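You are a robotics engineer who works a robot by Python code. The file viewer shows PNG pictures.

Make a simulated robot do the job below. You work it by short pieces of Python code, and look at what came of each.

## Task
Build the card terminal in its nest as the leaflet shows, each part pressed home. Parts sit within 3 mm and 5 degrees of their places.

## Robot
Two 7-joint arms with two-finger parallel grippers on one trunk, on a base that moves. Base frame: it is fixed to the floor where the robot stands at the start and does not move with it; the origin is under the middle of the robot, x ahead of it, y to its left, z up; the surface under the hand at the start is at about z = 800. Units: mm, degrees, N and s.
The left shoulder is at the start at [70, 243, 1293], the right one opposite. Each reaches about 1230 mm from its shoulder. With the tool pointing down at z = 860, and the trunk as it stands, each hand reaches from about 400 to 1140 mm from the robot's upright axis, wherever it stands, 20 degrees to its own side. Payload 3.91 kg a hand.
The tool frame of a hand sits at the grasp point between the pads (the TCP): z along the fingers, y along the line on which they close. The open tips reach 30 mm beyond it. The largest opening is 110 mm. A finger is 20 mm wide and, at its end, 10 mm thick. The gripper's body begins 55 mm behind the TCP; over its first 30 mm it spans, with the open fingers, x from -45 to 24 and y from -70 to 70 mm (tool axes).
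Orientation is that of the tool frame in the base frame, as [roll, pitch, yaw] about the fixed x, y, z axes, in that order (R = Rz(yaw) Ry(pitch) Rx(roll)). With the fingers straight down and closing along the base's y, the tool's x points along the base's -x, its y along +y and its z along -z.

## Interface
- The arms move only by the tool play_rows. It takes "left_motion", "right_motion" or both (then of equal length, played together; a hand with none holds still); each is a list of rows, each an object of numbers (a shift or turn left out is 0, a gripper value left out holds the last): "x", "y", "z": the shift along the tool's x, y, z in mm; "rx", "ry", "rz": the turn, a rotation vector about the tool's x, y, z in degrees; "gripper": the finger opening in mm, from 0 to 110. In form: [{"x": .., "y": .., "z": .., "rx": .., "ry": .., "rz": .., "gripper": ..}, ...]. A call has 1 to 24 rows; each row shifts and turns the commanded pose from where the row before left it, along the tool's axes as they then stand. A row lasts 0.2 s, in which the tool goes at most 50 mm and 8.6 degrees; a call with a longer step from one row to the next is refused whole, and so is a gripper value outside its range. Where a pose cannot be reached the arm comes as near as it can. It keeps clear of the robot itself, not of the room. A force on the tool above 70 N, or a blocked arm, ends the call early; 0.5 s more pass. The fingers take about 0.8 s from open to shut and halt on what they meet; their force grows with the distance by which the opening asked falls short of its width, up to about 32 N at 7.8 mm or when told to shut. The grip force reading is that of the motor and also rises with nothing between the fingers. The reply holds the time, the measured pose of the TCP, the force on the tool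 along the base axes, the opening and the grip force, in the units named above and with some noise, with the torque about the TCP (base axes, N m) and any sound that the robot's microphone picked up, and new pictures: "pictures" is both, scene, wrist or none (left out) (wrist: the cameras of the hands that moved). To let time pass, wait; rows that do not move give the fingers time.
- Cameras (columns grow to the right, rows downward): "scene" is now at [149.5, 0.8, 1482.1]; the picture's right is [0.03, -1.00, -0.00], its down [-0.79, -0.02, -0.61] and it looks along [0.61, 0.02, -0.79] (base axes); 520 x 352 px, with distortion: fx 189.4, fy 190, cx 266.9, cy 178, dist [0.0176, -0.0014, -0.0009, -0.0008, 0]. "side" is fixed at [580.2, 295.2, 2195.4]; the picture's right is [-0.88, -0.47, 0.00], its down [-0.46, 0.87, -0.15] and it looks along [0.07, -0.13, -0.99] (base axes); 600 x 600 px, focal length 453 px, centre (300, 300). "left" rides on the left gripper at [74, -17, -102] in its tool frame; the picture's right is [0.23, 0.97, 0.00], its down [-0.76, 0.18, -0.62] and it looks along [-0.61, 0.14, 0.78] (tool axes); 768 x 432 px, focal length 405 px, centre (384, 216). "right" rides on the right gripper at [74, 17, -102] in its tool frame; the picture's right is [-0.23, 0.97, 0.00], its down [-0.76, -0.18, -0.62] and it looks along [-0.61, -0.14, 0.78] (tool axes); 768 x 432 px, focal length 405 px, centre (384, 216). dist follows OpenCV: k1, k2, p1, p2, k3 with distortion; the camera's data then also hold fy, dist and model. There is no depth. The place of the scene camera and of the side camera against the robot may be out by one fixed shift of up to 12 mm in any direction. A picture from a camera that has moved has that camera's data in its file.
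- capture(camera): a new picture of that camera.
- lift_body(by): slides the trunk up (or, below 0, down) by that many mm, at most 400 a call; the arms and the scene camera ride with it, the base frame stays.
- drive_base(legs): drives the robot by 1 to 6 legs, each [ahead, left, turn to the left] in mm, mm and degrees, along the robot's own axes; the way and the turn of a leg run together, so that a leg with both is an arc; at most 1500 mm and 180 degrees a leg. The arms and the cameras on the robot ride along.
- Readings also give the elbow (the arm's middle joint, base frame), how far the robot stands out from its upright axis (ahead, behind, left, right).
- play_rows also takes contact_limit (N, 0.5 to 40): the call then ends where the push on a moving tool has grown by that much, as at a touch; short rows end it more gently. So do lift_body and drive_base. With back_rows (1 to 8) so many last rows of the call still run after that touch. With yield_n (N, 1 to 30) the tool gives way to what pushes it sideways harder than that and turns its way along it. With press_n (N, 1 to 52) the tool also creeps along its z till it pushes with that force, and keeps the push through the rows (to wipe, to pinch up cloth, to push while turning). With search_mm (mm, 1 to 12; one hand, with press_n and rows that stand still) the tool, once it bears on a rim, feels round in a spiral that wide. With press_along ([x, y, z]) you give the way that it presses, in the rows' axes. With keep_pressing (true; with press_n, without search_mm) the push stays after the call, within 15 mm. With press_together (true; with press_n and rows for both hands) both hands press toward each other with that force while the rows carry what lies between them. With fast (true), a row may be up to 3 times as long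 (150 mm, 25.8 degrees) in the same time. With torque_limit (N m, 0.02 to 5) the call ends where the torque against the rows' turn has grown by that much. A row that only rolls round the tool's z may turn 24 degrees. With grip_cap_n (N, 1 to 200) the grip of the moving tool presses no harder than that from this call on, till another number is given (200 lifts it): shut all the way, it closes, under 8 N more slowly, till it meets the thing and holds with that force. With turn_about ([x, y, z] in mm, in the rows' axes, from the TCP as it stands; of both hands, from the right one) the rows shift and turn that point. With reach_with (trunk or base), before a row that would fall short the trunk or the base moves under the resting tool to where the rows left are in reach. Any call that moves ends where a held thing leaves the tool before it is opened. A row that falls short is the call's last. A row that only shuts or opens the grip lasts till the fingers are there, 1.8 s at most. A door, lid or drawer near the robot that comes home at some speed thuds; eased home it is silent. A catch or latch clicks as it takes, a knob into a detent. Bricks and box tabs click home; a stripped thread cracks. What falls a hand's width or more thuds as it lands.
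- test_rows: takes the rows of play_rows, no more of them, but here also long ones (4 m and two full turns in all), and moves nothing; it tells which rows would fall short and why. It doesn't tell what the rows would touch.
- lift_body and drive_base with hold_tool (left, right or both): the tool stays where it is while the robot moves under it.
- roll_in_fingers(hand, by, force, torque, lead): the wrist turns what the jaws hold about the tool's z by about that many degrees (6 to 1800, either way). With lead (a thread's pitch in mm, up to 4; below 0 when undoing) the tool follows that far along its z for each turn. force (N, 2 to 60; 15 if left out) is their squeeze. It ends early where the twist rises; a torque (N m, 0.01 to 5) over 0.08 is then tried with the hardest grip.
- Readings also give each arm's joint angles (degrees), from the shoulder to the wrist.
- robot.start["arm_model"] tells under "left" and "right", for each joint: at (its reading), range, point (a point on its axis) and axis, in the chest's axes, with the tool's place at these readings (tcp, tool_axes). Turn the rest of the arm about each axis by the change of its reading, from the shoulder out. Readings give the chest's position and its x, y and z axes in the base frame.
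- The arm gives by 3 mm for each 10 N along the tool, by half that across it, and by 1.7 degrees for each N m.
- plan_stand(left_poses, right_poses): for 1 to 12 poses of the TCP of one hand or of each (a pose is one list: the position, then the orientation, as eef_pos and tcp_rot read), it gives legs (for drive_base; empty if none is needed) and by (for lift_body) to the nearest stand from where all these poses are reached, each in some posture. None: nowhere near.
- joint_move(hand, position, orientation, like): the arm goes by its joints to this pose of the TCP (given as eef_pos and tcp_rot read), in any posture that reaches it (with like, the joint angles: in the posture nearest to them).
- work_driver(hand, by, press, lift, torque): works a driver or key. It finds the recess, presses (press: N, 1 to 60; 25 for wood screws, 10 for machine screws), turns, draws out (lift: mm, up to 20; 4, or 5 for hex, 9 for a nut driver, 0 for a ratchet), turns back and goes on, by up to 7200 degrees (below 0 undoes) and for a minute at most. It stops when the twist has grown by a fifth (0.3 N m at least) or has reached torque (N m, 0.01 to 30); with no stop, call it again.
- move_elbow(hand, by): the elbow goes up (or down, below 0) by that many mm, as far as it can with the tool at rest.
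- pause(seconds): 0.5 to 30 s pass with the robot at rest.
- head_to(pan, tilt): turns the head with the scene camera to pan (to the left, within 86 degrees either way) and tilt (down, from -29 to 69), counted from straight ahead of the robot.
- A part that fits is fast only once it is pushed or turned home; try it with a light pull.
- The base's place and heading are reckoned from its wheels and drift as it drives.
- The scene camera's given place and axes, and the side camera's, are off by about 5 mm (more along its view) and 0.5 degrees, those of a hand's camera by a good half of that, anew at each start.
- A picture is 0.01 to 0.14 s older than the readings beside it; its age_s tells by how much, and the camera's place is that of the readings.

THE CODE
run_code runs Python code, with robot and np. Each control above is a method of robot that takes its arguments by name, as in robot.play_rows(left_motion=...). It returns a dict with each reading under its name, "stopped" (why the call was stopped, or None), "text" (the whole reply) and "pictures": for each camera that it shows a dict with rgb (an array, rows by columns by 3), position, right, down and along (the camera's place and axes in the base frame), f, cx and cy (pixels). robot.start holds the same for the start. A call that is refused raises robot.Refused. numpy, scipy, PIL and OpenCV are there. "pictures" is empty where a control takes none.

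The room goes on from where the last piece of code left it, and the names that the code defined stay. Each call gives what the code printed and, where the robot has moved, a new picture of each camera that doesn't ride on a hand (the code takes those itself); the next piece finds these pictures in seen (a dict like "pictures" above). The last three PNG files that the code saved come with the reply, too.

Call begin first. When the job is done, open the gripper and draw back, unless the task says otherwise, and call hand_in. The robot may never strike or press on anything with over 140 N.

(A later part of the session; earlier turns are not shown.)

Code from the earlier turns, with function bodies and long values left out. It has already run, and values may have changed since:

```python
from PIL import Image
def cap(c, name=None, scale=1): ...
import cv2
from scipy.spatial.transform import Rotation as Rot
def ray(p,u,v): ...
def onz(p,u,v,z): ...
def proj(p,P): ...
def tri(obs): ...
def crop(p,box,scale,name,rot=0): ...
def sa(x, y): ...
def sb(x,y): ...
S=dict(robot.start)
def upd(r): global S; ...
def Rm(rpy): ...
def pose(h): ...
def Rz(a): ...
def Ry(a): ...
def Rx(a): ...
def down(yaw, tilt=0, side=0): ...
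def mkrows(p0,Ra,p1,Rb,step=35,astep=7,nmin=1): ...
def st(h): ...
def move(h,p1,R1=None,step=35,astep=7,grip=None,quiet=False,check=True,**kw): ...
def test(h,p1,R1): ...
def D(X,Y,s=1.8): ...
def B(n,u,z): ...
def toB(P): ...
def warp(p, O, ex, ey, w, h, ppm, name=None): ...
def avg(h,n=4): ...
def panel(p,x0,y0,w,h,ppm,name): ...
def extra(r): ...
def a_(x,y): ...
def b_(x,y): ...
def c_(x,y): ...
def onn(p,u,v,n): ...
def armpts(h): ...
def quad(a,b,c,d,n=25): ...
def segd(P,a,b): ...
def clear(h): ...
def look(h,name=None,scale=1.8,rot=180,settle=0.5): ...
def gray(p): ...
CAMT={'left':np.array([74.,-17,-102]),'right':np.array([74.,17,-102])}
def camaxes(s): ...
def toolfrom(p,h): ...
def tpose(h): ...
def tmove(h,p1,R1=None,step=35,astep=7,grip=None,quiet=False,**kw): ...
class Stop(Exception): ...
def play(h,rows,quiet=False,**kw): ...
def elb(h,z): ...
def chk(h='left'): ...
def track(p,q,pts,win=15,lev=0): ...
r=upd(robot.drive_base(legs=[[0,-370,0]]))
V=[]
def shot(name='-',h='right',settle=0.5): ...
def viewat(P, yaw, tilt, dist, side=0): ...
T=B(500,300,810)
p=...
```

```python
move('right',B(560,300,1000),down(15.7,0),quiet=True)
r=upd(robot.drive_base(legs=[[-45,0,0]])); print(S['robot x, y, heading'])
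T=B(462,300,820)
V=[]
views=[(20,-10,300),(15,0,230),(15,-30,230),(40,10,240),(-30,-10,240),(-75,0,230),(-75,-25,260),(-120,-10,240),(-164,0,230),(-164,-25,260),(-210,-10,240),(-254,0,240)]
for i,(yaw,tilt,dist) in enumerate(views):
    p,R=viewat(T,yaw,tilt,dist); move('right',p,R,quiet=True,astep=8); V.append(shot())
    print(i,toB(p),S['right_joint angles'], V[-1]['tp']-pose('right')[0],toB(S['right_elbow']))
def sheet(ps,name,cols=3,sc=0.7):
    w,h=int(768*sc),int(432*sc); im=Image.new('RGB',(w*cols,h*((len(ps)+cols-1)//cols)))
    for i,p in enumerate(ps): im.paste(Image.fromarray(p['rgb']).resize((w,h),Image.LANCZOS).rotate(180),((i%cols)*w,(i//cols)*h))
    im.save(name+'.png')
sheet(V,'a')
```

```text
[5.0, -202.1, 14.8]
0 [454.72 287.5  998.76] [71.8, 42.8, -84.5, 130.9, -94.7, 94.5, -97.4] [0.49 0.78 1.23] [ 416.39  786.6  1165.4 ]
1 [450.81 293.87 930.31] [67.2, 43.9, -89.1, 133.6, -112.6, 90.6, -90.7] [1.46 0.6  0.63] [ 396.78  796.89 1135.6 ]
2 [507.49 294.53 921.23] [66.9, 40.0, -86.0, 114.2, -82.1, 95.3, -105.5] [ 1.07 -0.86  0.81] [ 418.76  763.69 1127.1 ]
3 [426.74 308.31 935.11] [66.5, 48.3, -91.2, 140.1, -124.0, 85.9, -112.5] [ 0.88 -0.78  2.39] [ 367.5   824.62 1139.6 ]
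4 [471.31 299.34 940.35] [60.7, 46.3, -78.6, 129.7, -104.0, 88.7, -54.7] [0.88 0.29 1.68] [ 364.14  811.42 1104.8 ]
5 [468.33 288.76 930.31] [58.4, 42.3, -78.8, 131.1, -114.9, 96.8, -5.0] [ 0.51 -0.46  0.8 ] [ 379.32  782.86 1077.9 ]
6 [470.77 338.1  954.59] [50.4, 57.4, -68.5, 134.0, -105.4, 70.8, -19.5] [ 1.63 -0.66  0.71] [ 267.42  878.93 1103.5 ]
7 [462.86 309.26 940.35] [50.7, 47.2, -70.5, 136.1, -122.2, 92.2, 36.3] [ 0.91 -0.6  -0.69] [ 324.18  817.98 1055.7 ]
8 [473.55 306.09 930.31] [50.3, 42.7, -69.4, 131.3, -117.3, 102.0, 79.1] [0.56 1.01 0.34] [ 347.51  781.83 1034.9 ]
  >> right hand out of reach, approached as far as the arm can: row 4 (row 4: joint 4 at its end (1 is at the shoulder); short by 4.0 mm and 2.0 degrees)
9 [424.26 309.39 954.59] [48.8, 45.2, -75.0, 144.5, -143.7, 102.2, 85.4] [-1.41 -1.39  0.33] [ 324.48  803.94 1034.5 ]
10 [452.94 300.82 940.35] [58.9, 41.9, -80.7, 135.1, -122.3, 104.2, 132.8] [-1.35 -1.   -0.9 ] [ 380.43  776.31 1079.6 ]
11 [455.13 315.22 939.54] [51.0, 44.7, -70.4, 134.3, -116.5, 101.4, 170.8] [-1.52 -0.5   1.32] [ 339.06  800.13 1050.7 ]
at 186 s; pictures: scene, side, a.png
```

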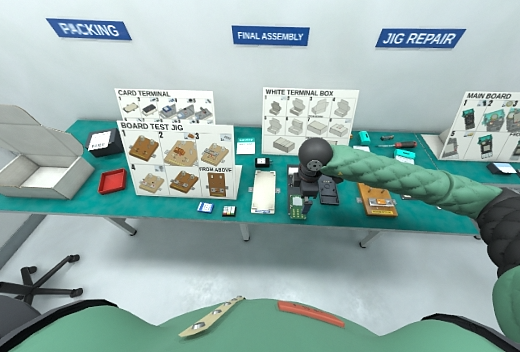

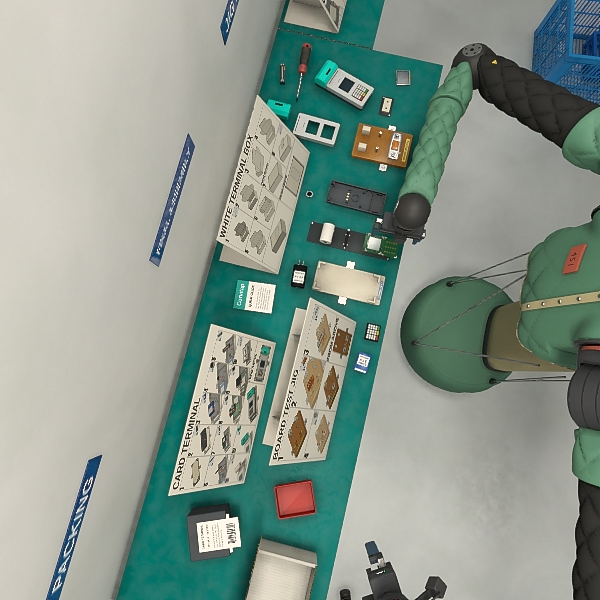

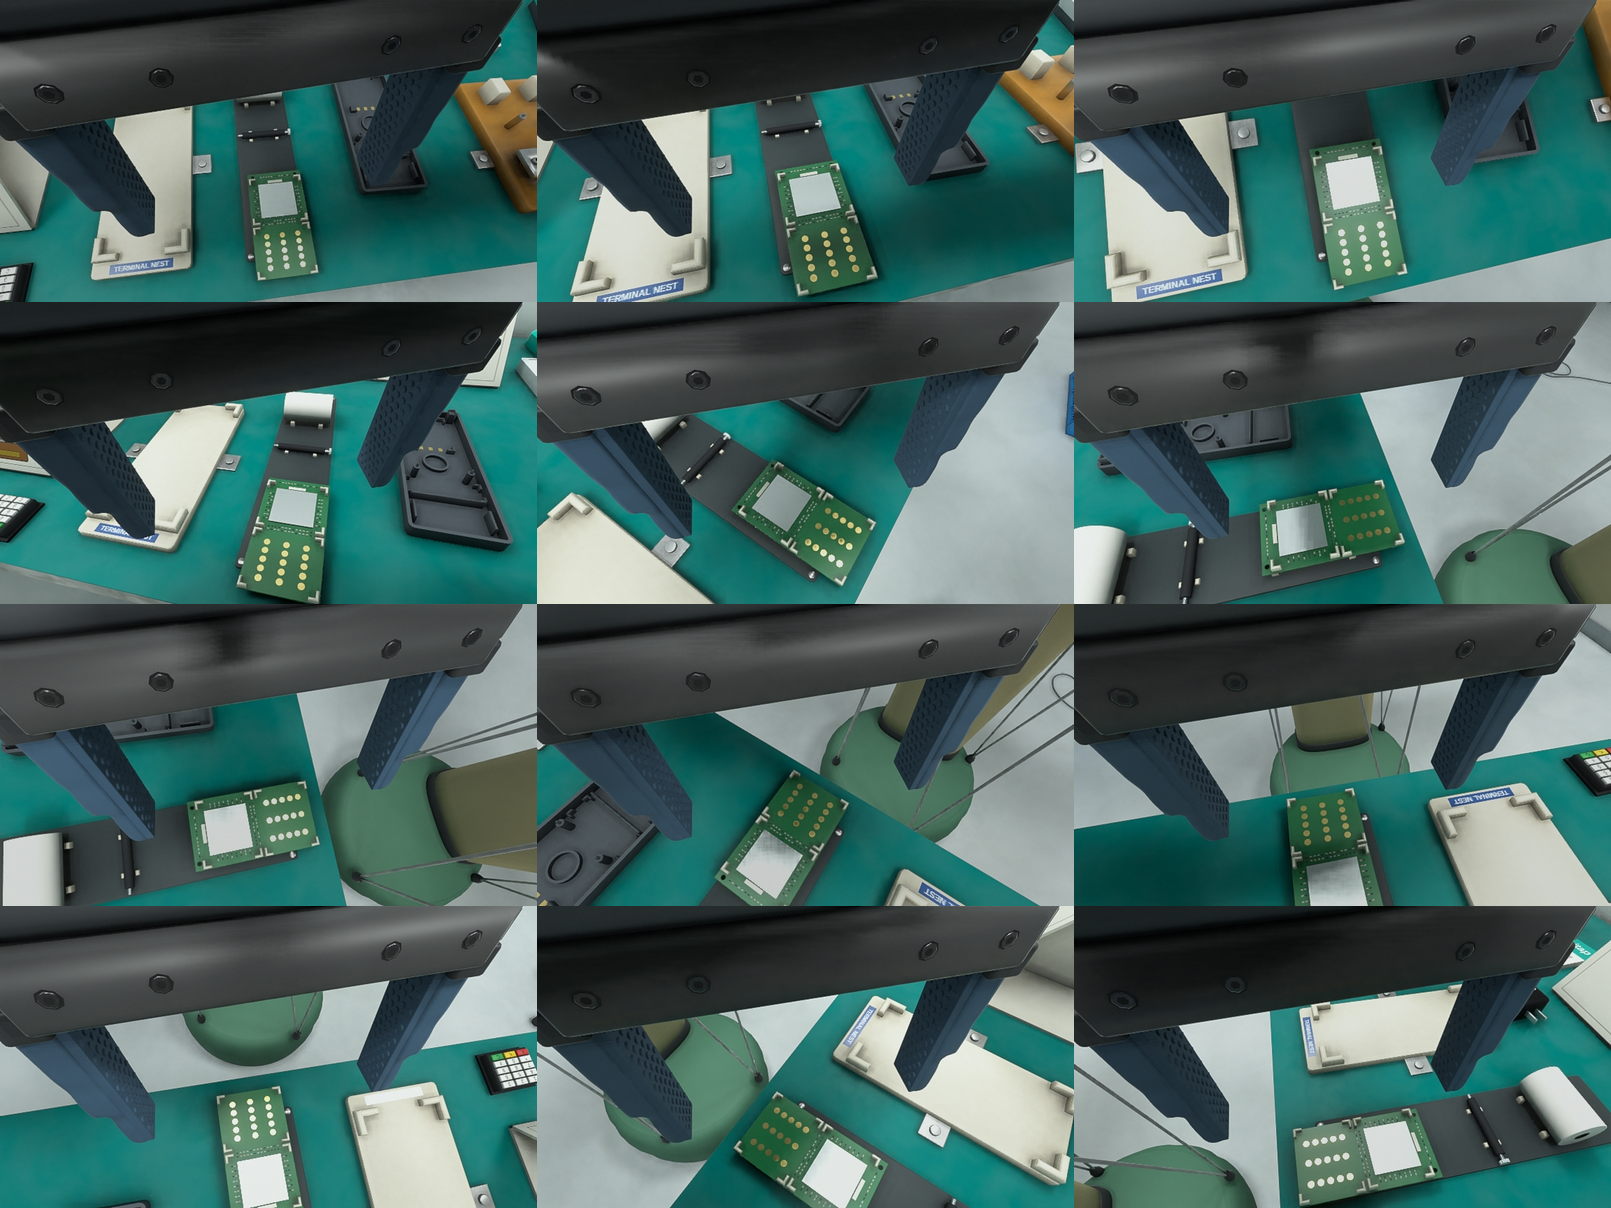

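```python
from scipy.optimize import least_squares
from scipy import ndimage as ndi
def blobs(p,center,rad):
    im=p['rgb'].astype(np.float32)
    r=np.log(im[...,0]+8)
    bg=cv2.morphologyEx(r,cv2.MORPH_OPEN,cv2.getStructuringElement(cv2.MORPH_ELLIPSE,(17,17)))
    bg=cv2.GaussianBlur(bg,(0,0),2)
    t=r-bg
    lab,n=ndi.label(t>0.42)
    out=[]
    for i,s in enumerate(ndi.find_objects(lab)):
        m=lab[s]==i+1; a=m.sum()
        if a<18 or a>200: continue
        h,w=m.shape
        if a/(h*w)<0.6 or max(h,w)/min(h,w)>1.7: continue
        mm=ndi.binary_dilation(lab==i+1,iterations=1)
        wt=np.clip(t/np.median(t[lab==i+1]),0,1)*mm
        cy,cx=ndi.center_of_mass(wt)
        if np.hypot(cx-center[0],cy-center[1])<rad: out.append((cx,cy))
    return np.array(out)
BL=[blobs(p,proj(p,B(437,300,822))[0],75) for p in V]
print([len(b) for b in BL])
best=[]
for z in range(808,840,2):
    P=np.array([onz(V[1],*b,z) for b in BL[1]])
    e=[np.median(np.linalg.norm(proj(V[j],P)[:,None]-BL[j][None],axis=2).min(1)) for j in range(12) if len(BL[j])]
    best.append((round(np.mean(e),1),z))
print(best)
```

```text
[15, 15, 16, 16, 15, 17, 16, 15, 16, 16, 16, 15]
[(np.float64(4.3), 808), (np.float64(4.2), 810), (np.float64(4.1), 812), (np.float64(3.8), 814), (np.float64(3.7), 816), (np.float64(4.0), 818), (np.float64(4.9), 820), (np.float64(6.0), 822), (np.float64(6.4), 824), (np.float64(6.6), 826), (np.float64(6.9), 828), (np.float64(7.2), 830), (np.float64(7.7), 832), (np.float64(8.1), 834), (np.float64(8.3), 836), (np.float64(8.1), 838)]
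at 186 s; pictures: none, as the robot has not moved
```

```python
def order(p,b):
    P=np.array([toB(onz(p,*x,816)) for x in b])
    return P
P1=order(V[1],BL[1]); cols=np.argsort(P1[:,1]).reshape(3,5); idx=np.concatenate([c[np.argsort(P1[c,0])] for c in cols]); G=P1[idx]; print(G)
OBS=[]
for j,p in enumerate(V):
    P=order(p,BL[j])[:,:2]
    bs=None
    for dx in np.arange(-8,8.1,1):
        for dy in np.arange(-8,8.1,1):
            d=np.linalg.norm((G[:,:2]+[dx,dy])[:,None]-P[None],axis=2); c=np.minimum(d.min(1),4).sum()
            if bs is None or c<bs[0]: bs=(c,dx,dy,d.argmin(1),d.min(1))
    print(j,bs[:3])
    for k in range(15):
        if bs[4][k]<2.5: OBS.append((j,k,*BL[j][bs[3][k]]))
OBS=np.array(OBS)
def camRt(p): 
    Rc=np.stack([p['right'],p['down'],p['along']],1); U,_,W=np.linalg.svd(Rc); return U@W,np.array(p['position'],float)
RT=[camRt(p) for p in V]
X0=np.array([B(*g) for g in G])
def resid(x,freef=False):
    dR=Rot.from_rotvec(np.radians(x[:3])).as_matrix(); dt=x[3:6]; X=x[7:].reshape(-1,3); f=405.4+(x[6] if freef else 0)
    out=[]
    for j,(Rc,t) in enumerate(RT):
        o=OBS[OBS[:,0]==j]; Pc=(X[o[:,1].astype(int)]-(t+Rc@dt))@(Rc@dR)
        out.append((np.stack([383.5+f*Pc[:,0]/Pc[:,2],215.5+f*Pc[:,1]/Pc[:,2]],1)-o[:,2:]).ravel())
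    return np.concatenate(out+[[x[6]*1e-3]])
for ff in (False,True):
    sol=least_squares(resid,np.r_[np.zeros(7),X0.ravel()],args=(ff,),loss='soft_l1',f_scale=0.5)
    r=sol.fun[:-1].reshape(-1,2); print(sol.x[:7],'rms',r.std())
    cov=np.linalg.inv(sol.jac.T@sol.jac); print('sd',np.sqrt(np.diag(cov))[:7]*r.std())
    print([r[OBS[:,0]==j].mean(0).round(2).tolist() for j in range(12)])
    print(np.array([toB(x) for x in sol.x[7:].reshape(-1,3)])[[0,4,10,14]])
```

```text
[[430.42 294.8  816.  ]
 [437.84 294.95 816.  ]
 [445.34 295.15 816.  ]
 [452.79 295.37 816.  ]
 [460.25 295.56 816.  ]
 [430.01 310.67 816.  ]
 [437.49 310.87 816.  ]
 [444.96 311.07 816.  ]
 [452.4  311.28 816.  ]
 [459.87 311.51 816.  ]
 [429.61 326.61 816.  ]
 [437.08 326.81 816.  ]
 [444.58 327.01 816.  ]
 [452.03 327.2  816.  ]
 [459.47 327.41 816.  ]]
0 (np.float64(4.337922639112427), np.float64(0.0), np.float64(0.0))
1 (np.float64(0.0), np.float64(0.0), np.float64(0.0))
2 (np.float64(4.101429446005704), np.float64(0.0), np.float64(1.0))
3 (np.float64(2.7030012641536634), np.float64(-1.0), np.float64(1.0))
4 (np.float64(4.2612297554901275), np.float64(0.0), np.float64(1.0))
5 (np.float64(3.2194784157023606), np.float64(0.0), np.float64(2.0))
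6 (np.float64(6.957196968912793), np.float64(0.0), np.float64(4.0))
7 (np.float64(7.510829759991895), np.float64(1.0), np.float64(2.0))
8 (np.float64(5.226432414718634), np.float64(-1.0), np.float64(2.0))
9 (np.float64(7.3107222254161925), np.float64(-4.0), np.float64(3.0))
10 (np.float64(7.1285459988078745), np.float64(-2.0), np.float64(1.0))
11 (np.float64(8.641124142906822), np.float64(-2.0), np.float64(3.0))
[  0.85  -3.07   3.14  10.06  18.12 -51.39   0.  ] rms 0.9692707013061886
sd [  0.27   0.46   1.31   1.81   3.73  10.04 969.27]
[[0.25, -0.1], [-1.7, -0.61], [1.89, 0.16], [-0.07, 0.05], [0.18, 1.47], [0.14, -0.4], [-0.52, -0.01], [-0.13, 1.89], [0.09, -0.02], [-0.44, -0.94], [0.34, -1.23], [0.12, 2.28]]
[[421.95 292.43 811.98]
 [458.89 296.2  811.45]
 [417.94 331.71 811.85]
 [454.95 335.52 811.4 ]]
[  0.29  -3.06   3.26   9.61  16.32 -46.52 -13.19] rms 0.9621603906639905
sd [ 0.61  0.46  1.3   1.82  4.02 10.8  12.67]
[[0.21, -0.09], [-1.71, -0.61], [1.91, 0.12], [-0.11, -0.0], [0.23, 1.54], [0.26, -0.35], [-0.45, -0.01], [-0.12, 1.82], [0.03, 0.04], [-0.51, -0.96], [0.3, -1.26], [0.15, 2.21]]
[[421.53 292.24 812.07]
 [458.86 296.12 811.27]
 [417.42 332.01 812.07]
 [454.78 335.97 811.26]]
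at 186 s; pictures: none, as the robot has not moved
```

```python
dT=np.array([[0.49,0.78,1.23],[1.46,0.6,0.63],[1.07,-0.86,0.81],[0.88,-0.78,2.39],[0.88,0.29,1.68],[0.51,-0.46,0.8],[1.63,-0.66,0.71],[0.91,-0.6,-0.69],[0.56,1.01,0.34],[-1.41,-1.39,0.33],[-1.35,-1,-0.9],[-1.52,-0.5,1.32]])
RT0=[camRt(p) for p in V]
for a in (0,0.5,1):
    RT=[(R,t-a*d) for (R,t),d in zip(RT0,dT)]
    f=lambda x: np.r_[resid(x)/1.0/np.sqrt(15),x[:3]/0.3,x[3:6]/3]
    sol=least_squares(f,np.r_[np.zeros(7),X0.ravel()])
    r=resid(sol.x)[:-1].reshape(-1,2); print(a,sol.x[:6],'rms',r.std())
    print([r[OBS[:,0]==j].mean(0).round(1).tolist() for j in range(12)])
    print([r[OBS[:,0]==j].std(0).mean().round(2).tolist() for j in range(12)])
    print(np.array([toB(x) for x in sol.x[7:].reshape(-1,3)])[[0,4,10,14]])
```

```text
0 [ 0.12 -0.24 -0.06 -0.23 -0.61 -1.41] rms 1.1615644515348498
[[-1.0, -0.3], [-1.5, -1.2], [1.5, 1.0], [0.5, -0.9], [0.5, 1.0], [0.2, -0.5], [-0.7, -0.7], [-0.1, 2.4], [1.5, -0.4], [-1.5, -2.0], [0.5, -0.7], [-0.2, 2.2]]
[0.06, 0.11, 0.08, 0.04, 0.13, 0.09, 0.07, 0.07, 0.09, 0.07, 0.1, 0.14]
[[428.83 296.25 812.77]
 [459.3  297.09 812.63]
 [427.9  328.76 812.81]
 [458.37 329.62 812.68]]
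0.5 [ 0.14 -0.14 -0.05 -0.46 -0.37 -0.73] rms 0.9087371595541313
[[-0.8, -0.4], [-1.0, -0.6], [0.5, 0.9], [-0.4, -0.2], [0.6, 0.8], [-0.1, -0.6], [-0.2, -0.9], [0.0, 1.6], [0.0, -1.0], [-1.2, -1.1], [1.4, -0.7], [1.1, 2.0]]
[0.06, 0.08, 0.07, 0.06, 0.09, 0.08, 0.08, 0.05, 0.09, 0.07, 0.06, 0.1]
[[428.8  296.09 812.79]
 [459.16 296.93 812.71]
 [427.91 328.46 812.81]
 [458.27 329.32 812.74]]
1 [ 0.16 -0.03 -0.04 -0.69  0.07 -0.79] rms 1.0908923801361905
[[-0.6, -0.5], [-0.6, 0.1], [-0.6, 0.9], [-1.4, 0.5], [0.7, 0.5], [-0.3, -0.8], [0.3, -1.0], [0.1, 0.7], [-1.5, -1.7], [-0.9, -0.1], [2.4, -0.7], [2.4, 1.7]]
[0.07, 0.06, 0.07, 0.1, 0.06, 0.08, 0.09, 0.06, 0.1, 0.08, 0.09, 0.08]
[[428.65 295.92 812.73]
 [459.   296.76 812.7 ]
 [427.81 328.26 812.74]
 [458.17 329.13 812.72]]
at 186 s; pictures: none, as the robot has not moved
```

```python
HE=np.array([0.13,-0.18,-0.05,-0.35,-0.5,-1.0])
def fix(p):
    Rc,t=camRt(p); q=dict(p); R2=Rc@Rot.from_rotvec(np.radians(HE[:3])).as_matrix()
    q['position']=t+Rc@HE[3:]; q['right'],q['down'],q['along']=R2.T; q['cx']=383.5;q['cy']=215.5
    return q
def shot(name='-',h='right',settle=0.5,n=1):
    if settle: upd(robot.pause(seconds=settle))
    p=avg(h,n); tp,tR=toolfrom(p,h)
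    if h=='right': p=fix(p)
    p['tp'],p['tR']=tp,tR; p['rp'],p['rR']=pose(h); p['w']=S[h+'_grip_width']
    if name!='-': show(p,name)
    return p
def show(p,name,scale=1.8,gamma=1.0):
    im=p['rgb'] if gamma==1 else (255*(p['rgb']/255.)**gamma).astype(np.uint8)
    Image.fromarray(im).resize((int(768*scale),int(432*scale)),Image.BICUBIC).rotate(180).save(name+'.png')
from PIL import ImageDraw
def ortho(p,n0,n1,u0,u1,z,ppm,name=None,gamma=1.0,grid=10,F=None,lines=None):
    # top view in bench (or given) frame: up=+n, right=+u
    if F is None: F=B
    O=F(n1,u0,z); ex=F(0,1,0)-F(0,0,0); ey=F(-1,0,0)-F(0,0,0)
    im=warp(p,O,ex,ey,u1-u0,n1-n0,ppm)
    if gamma!=1: im=(255*(im/255.)**gamma).astype(np.uint8)
    I=Image.fromarray(im); d=ImageDraw.Draw(I)
    for u in np.arange(np.ceil(u0/grid)*grid,u1,grid):
        x=(u-u0)*ppm; d.line([(x,0),(x,8)],fill=(255,255,0)); d.text((x+2,8),'%g'%u,fill=(255,255,0))
    for n in np.arange(np.ceil(n0/grid)*grid,n1,grid):
        y=(n1-n)*ppm; d.line([(0,y),(8,y)],fill=(255,255,0)); d.text((10,y-5),'%g'%n,fill=(255,255,0))
    if lines:
        for L in lines: d.line([((b-u0)*ppm,(n1-a)*ppm) for a,b in L],fill=(255,0,0))
    if name: I.save(name+'.png')
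    return I
def hcat(ims,name):
    W=sum(i.width for i in ims)+4*len(ims); H=max(i.height for i in ims); I=Image.new('RGB',(W,H),(255,255,255)); x=0
    for i in ims: I.paste(i,(x,0)); x+=i.width+4
    I.save(name+'.png')
nb=np.array([np.cos(np.radians(15.66)),np.sin(np.radians(15.66)),0]); ub=np.array([nb[1],-nb[0],0])
T=B(580,451,803)
SV=[]
move('right',B(520,380,960),quiet=True)
for i,(yaw,tilt,dist) in enumerate([(-240,-15,260),(-155,-10,250),(-65,-15,260),(25,-10,250)]):
    p,R=viewat(T,yaw,tilt,dist); move('right',p,R,quiet=True,astep=8); SV.append(shot(n=3))
    print(i,toB(p),S['right_joint angles'])
hcat([ortho(p,475,685,405,500,802,4.2,gamma=0.6) for p in SV],'a')
show(SV[1],'b',gamma=0.7); show(SV[3],'c',gamma=0.7)
```

```text
0 [567.74 439.72 942.13] [58.5, 51.0, -73.4, 123.4, -120.3, 105.3, 142.3]
1 [577.53 459.6  933.08] [63.4, 60.1, -80.5, 124.9, -117.3, 80.4, 55.1]
2 [591.23 463.3  942.13] [67.4, 61.5, -82.4, 117.6, -94.3, 73.1, -46.2]
3 [582.47 442.4  933.08] [73.2, 53.9, -89.3, 116.1, -97.0, 89.0, -127.4]
at 199 s; pictures: scene, side, a.png, b.png, c.png
```

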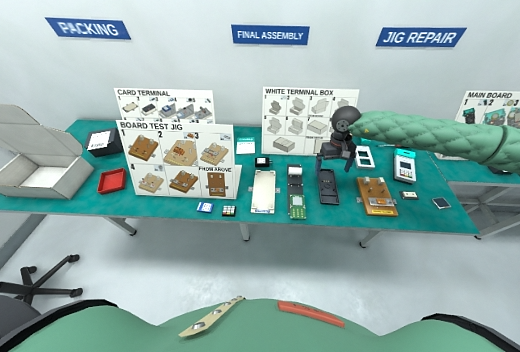

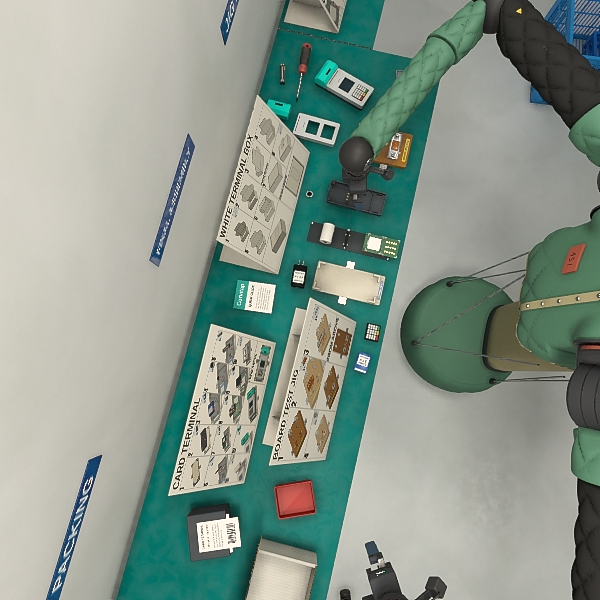

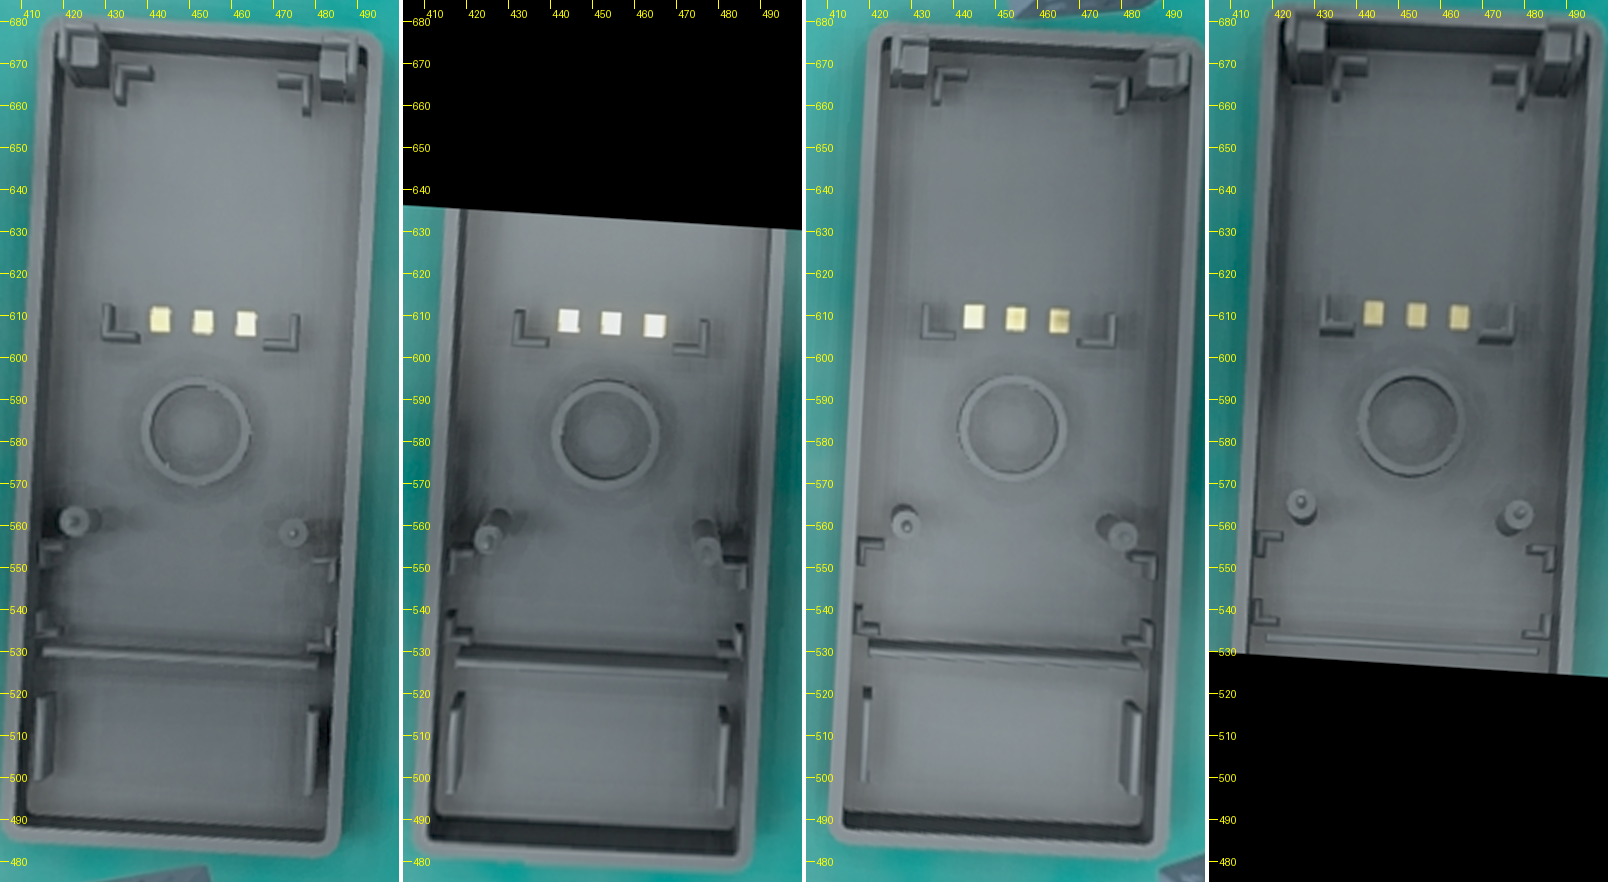

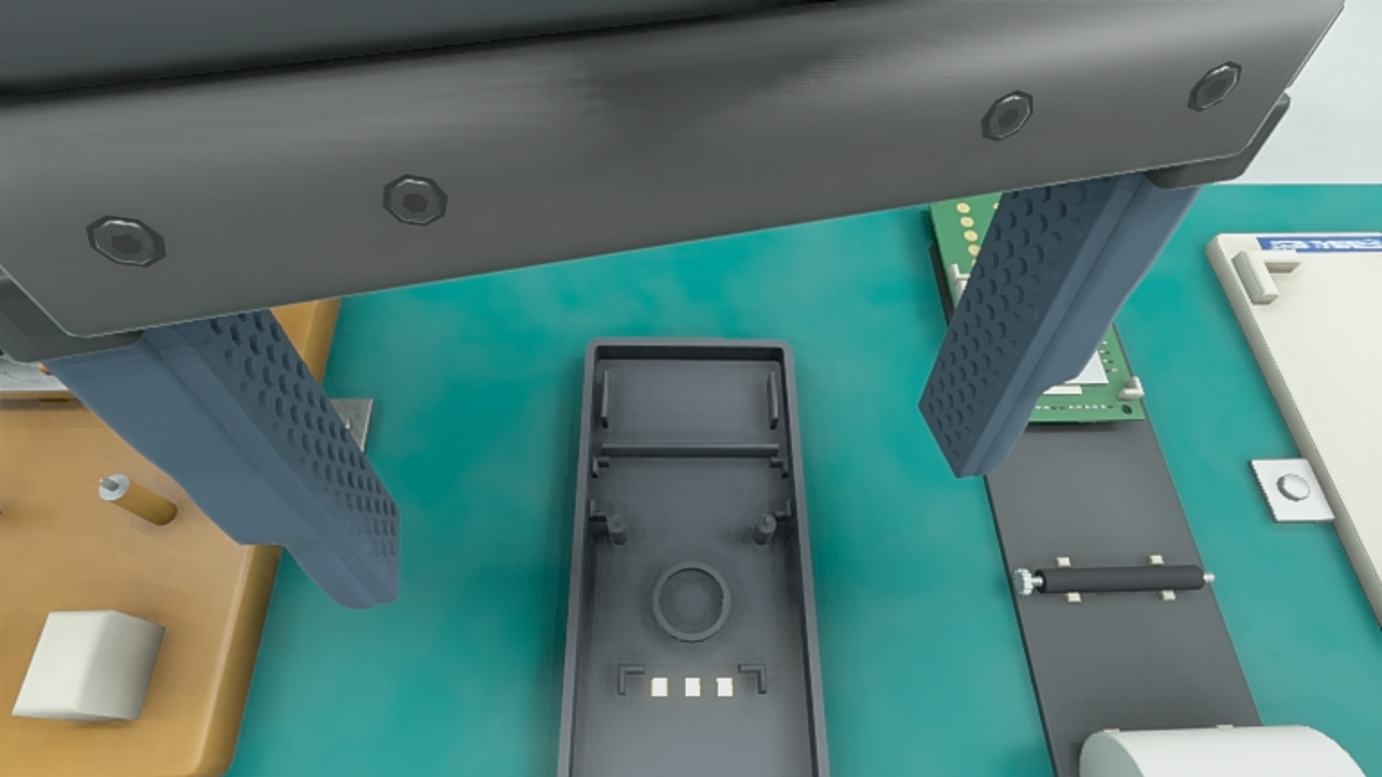

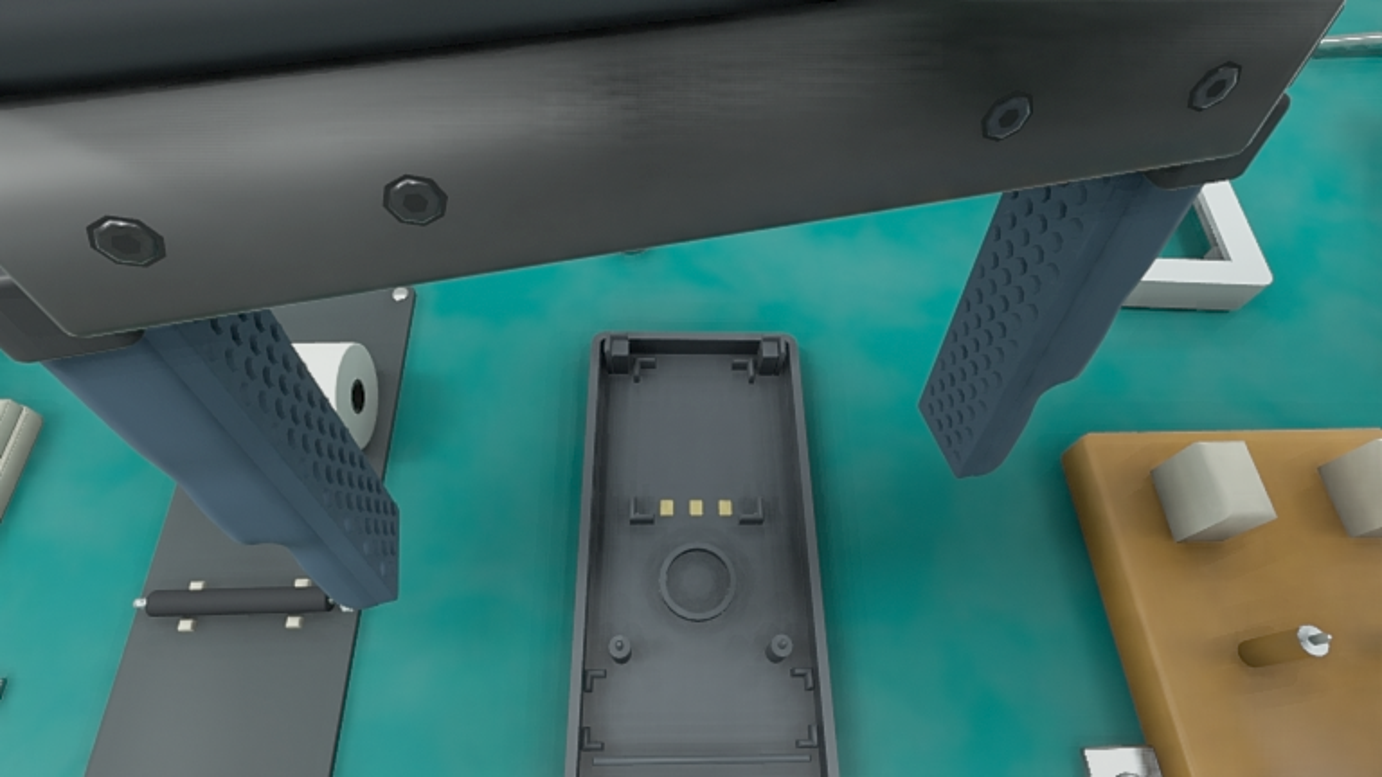

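```python
NV=[]
T=B(548,178,806)
for i,(dn,yaw,tilt,dist) in enumerate([(0,25,-20,330),(-60,15.7,0,230),(60,15.7,0,230),(0,15.7,-25,300)]):
    p,R=viewat(T+nb*dn,yaw,tilt,dist); move('right',p,R,quiet=True,astep=8); NV.append(shot(n=3))
    print(i,toB(p),S['right_joint angles']); clear('right')
hcat([ortho(p,420,680,115,240,808,3.2,gamma=1.5) for p in NV],'a')
show(NV[1],'b',gamma=1.5); show(NV[2],'c',gamma=1.5)
```

```text
0 [ 568.79  158.25 1012.99] [77.4, 24.8, -86.0, 107.1, -82.7, 97.6, -106.9]
tcp [ 569.36  155.14 1013.9 ] wrist [ 633.01  145.57 1192.66] elbow [ 510.3   639.59 1189.2 ] forearm axis dist {'lid': 789, 'ear': 730, 'ctl': 342, 'btj': 156, 'wtb': 299}
1 [476.61 171.93 916.31] [72.6, 29.0, -95.0, 124.4, -110.5, 87.7, -84.6]
tcp [475.64 173.43 917.2 ] wrist [ 475.31  173.1  1107.2 ] elbow [ 483.07  679.31 1145.7 ] forearm axis dist {'lid': 834, 'ear': 764, 'ctl': 437, 'btj': 209, 'wtb': 397}
2 [596.61 171.93 916.31] [74.6, 27.9, -92.9, 110.6, -106.7, 85.4, -97.3]
tcp [596.06 174.37 916.6 ] wrist [ 595.73  174.04 1106.6 ] elbow [ 491.79  665.24 1162.8 ] forearm axis dist {'lid': 815, 'ear': 744, 'ctl': 351, 'btj': 137, 'wtb': 291}
3 [588.05 164.87 980.33] [75.0, 25.2, -86.3, 102.3, -79.7, 95.6, -102.7]
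tcp [588.32 163.06 981.8 ] wrist [ 668.32  164.08 1154.14] elbow [ 506.29  643.14 1169.7 ] forearm axis dist {'lid': 804, 'ear': 739, 'ctl': 315, 'btj': 141, 'wtb': 250}
at 207 s; pictures: scene, side, a.png, b.png, c.png
```

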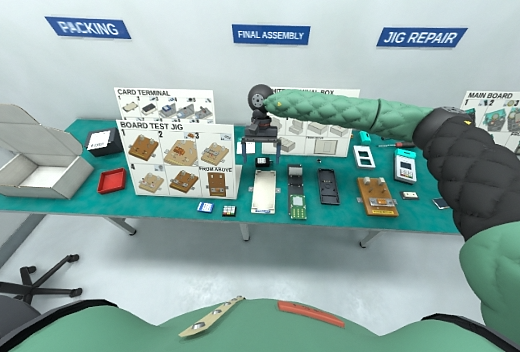

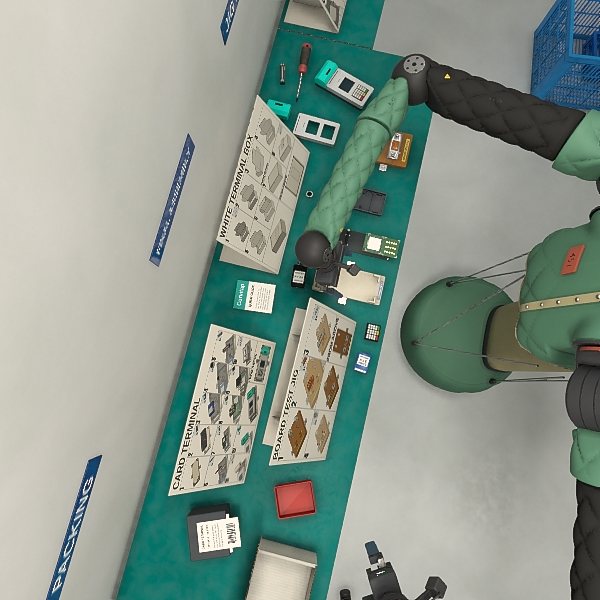

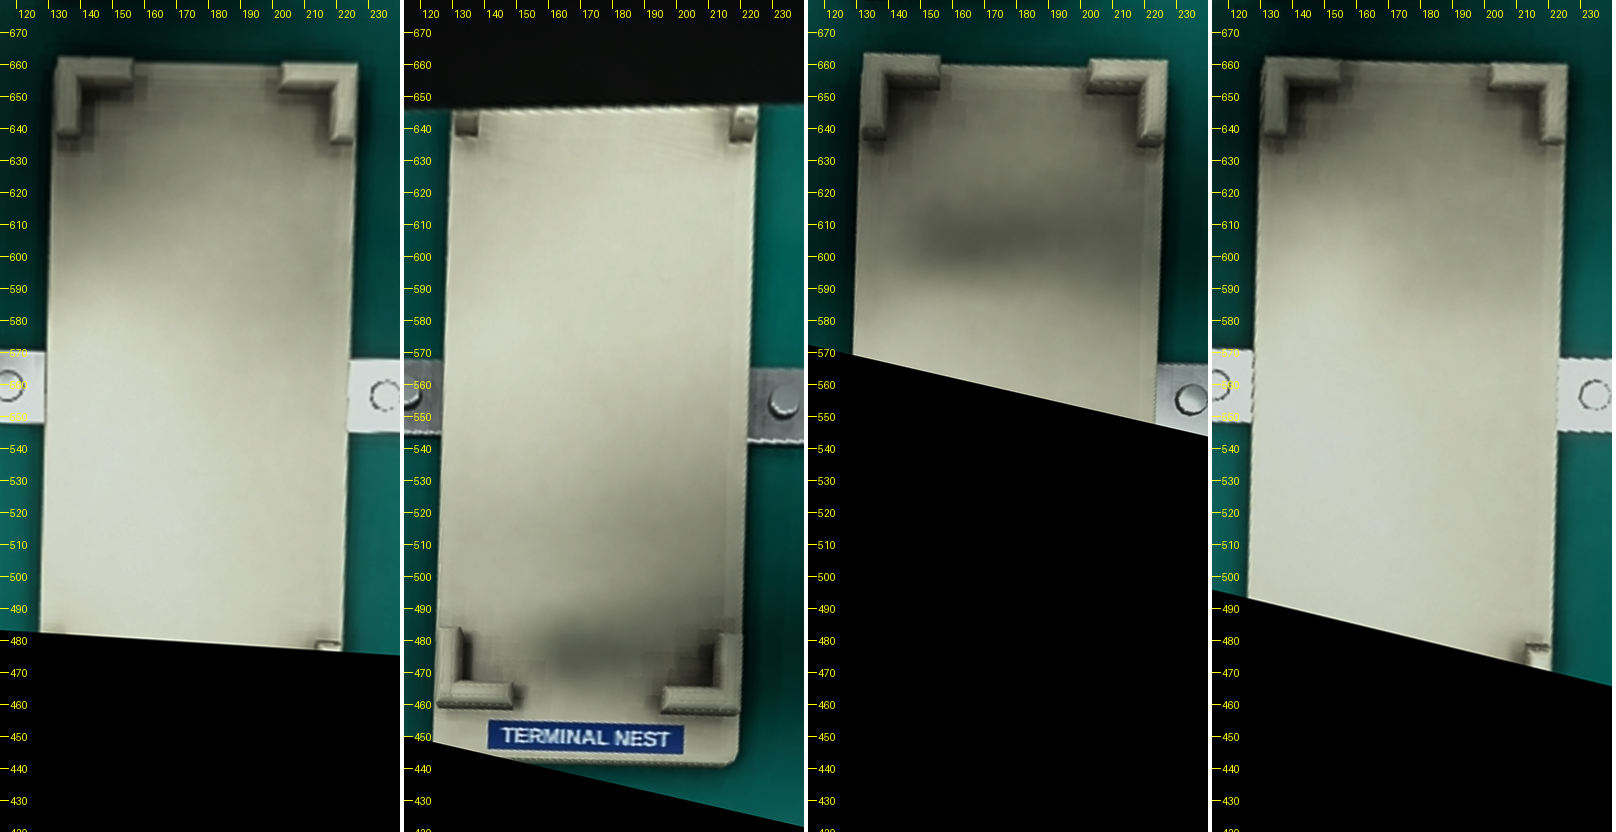

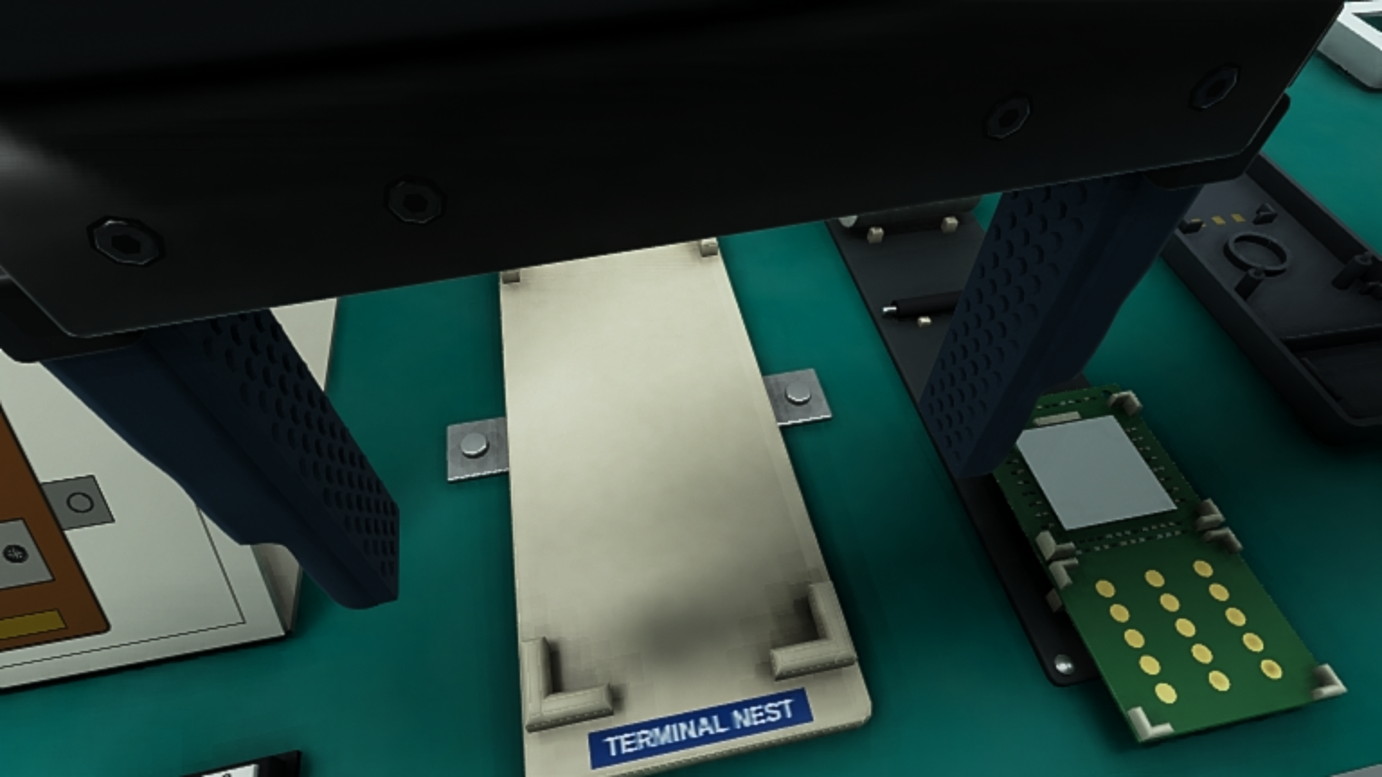

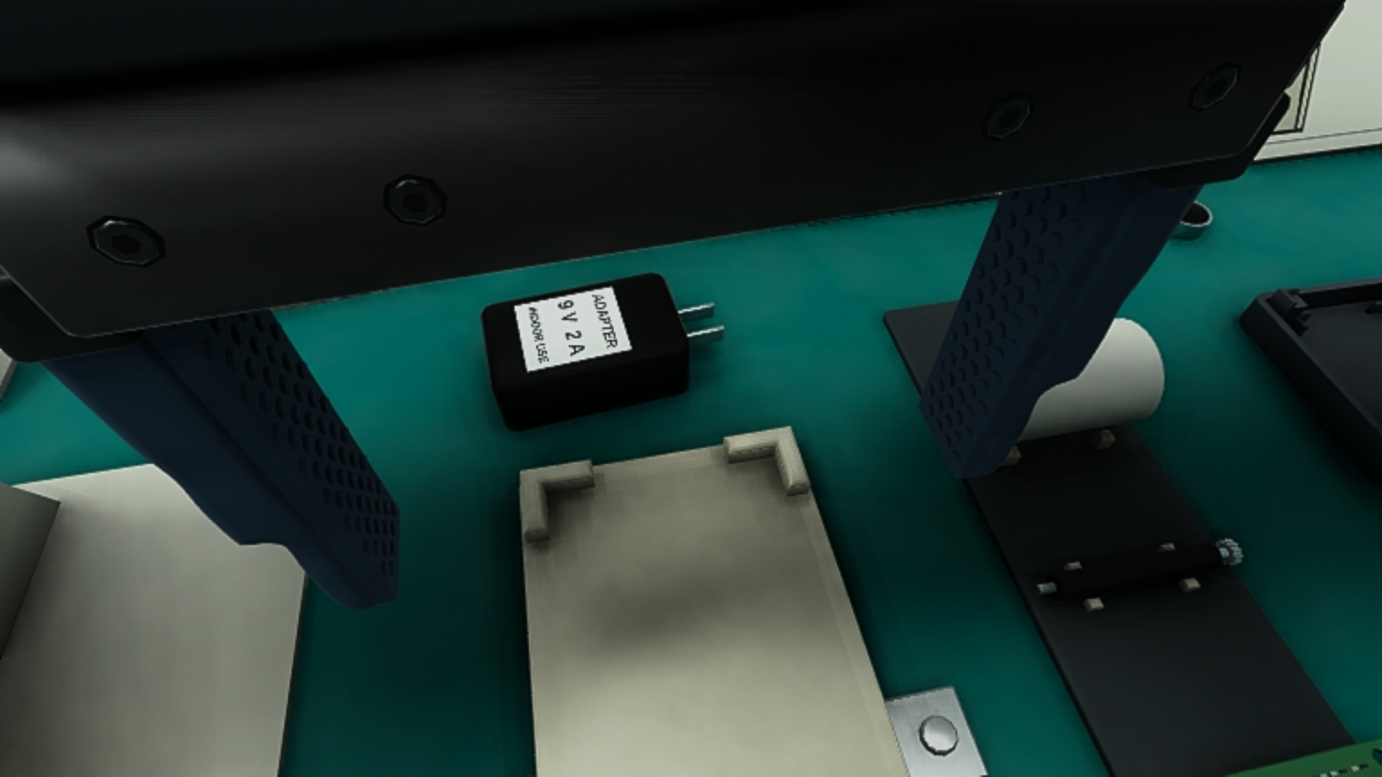

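```python
class Fr:
    # planar frame: a = along (heading), b = to the right, z absolute
    def __init__(s,o,hd): s.o=np.array([o[0],o[1],0.]); s.hd=hd; s.ea=np.array([np.cos(np.radians(hd)),np.sin(np.radians(hd)),0]); s.eb=np.array([s.ea[1],-s.ea[0],0])
    def __call__(s,a,b,z): return s.o+s.ea*a+s.eb*b+np.array([0,0,z])
    def inv(s,P): d=np.array(P)-s.o; return np.array([d@s.ea,d@s.eb,d[2]])
    def shift(s,a,b,dh=0): return Fr(s(a,b,0),s.hd+dh)
    def __repr__(s): return 'Fr(B=%s, hd=%.2f)'%(toB(s.o)[:2],s.hd)
def sample(p,P,ch=None):
    uv=proj(p,P.reshape(-1,3)).astype(np.float32)
    im=p['rgb'].astype(np.float32)
    out=cv2.remap(im,uv[:,0].reshape(P.shape[:2]),uv[:,1].reshape(P.shape[:2]),cv2.INTER_CUBIC,borderValue=(np.nan,)*3)
    return out.mean(2) if ch is None else out[...,ch]
def prof(p,F,z,axis,c0,half,r0,r1,ch=None):
    # axis 'b': profile across b (edge runs along a from r0..r1)
    t=np.arange(-half,half+1e-6,0.1)+c0; r=np.linspace(r0,r1,max(5,int(abs(r1-r0)*3)))
    Tt,Rr=np.meshgrid(t,r); A,Bb=(Rr,Tt) if axis=='b' else (Tt,Rr)
    P=F.o+A[...,None]*F.ea+Bb[...,None]*F.eb+np.array([0,0,z])
    return t,np.nanmean(sample(p,P,ch),0)
def edge(p,F,z,axis,c0,half,r0,r1,ch=None,sign=0):
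    t,v=prof(p,F,z,axis,c0,half,r0,r1,ch)
    g=np.gradient(ndi.gaussian_filter1d(v,2)); g=np.abs(g) if sign==0 else g*sign
    if np.isnan(g).any(): return np.nan
    i=int(np.argmax(g)); lo,hi=i,i
    while lo>0 and g[lo-1]>0.5*g[i]: lo-=1
    while hi<len(g)-1 and g[hi+1]>0.5*g[i]: hi+=1
    w=g[lo:hi+1]-0.5*g[i]
    return round(float((t[lo:hi+1]*w).sum()/w.sum()),2)
N=Fr(B(558.5,175.5,0),14.3)
for p in NV:
    print('cam',N.inv(p['position']))
    print(' L',[edge(p,N,808,'b',-47.5,4,a-8,a+8,0) for a in (-60,-30,30,60)],' R',[edge(p,N,808,'b',47.5,4,a-8,a+8,0) for a in (-60,-30,30,60)])
    print(' tabs',[[edge(p,N,802,'a',a,4,b-6,b+6,0) for a in (-11,11)] for b in (-60,60)], 'far',edge(p,N,808,'a',101,4,-15,15,0),'label',[edge(p,N,808,'a',a,2,-29,29,0) for a in (-113,-104)],[edge(p,N,808,'b',b,2,-112,-105,0) for b in (-30,30)])
ortho(NV[1],-120,-65,-55,55,808,13,'a',F=N,grid=5); ortho(NV[2],65,110,-55,55,808,13,'b',F=N,grid=5);
```

```text
cam [ -26.42  -27.76 1137.6 ]
 L [-46.35, -46.23, -46.28, -46.16]  R [48.55, 48.63, 48.88, 49.02]
code46:19: RuntimeWarning: Mean of empty slice
  return t,np.nanmean(sample(p,P,ch),0)
 tabs [[-11.82, 11.39], [-12.09, 11.44]] far 101.79 label [nan, nan] [nan, nan]
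cam [-158.41  -15.13 1021.57]
 L [-48.66, -48.47, -48.17, -48.01]  R [47.05, 47.21, 47.53, 47.69]
 tabs [[-11.6, 12.7], [-11.76, 12.53]] far 102.16 label [-113.43, -104.46] [-31.59, 29.47]
cam [ -36.11  -17.19 1018.87]
 L [nan, nan, -46.71, -46.55]  R [nan, nan, 48.64, 48.87]
 tabs [[nan, nan], [nan, 10.51]] far 101.01 label [nan, nan] [nan, nan]
cam [   6.25  -29.59 1107.98]
 L [-47.89, -47.8, -47.66, -47.61]  R [47.76, 47.82, 47.98, 48.11]
 tabs [[-12.13, 11.2], [-12.48, 10.89]] far 102.15 label [nan, nan] [nan, nan]
at 207 s; pictures: a.png, b.png
```

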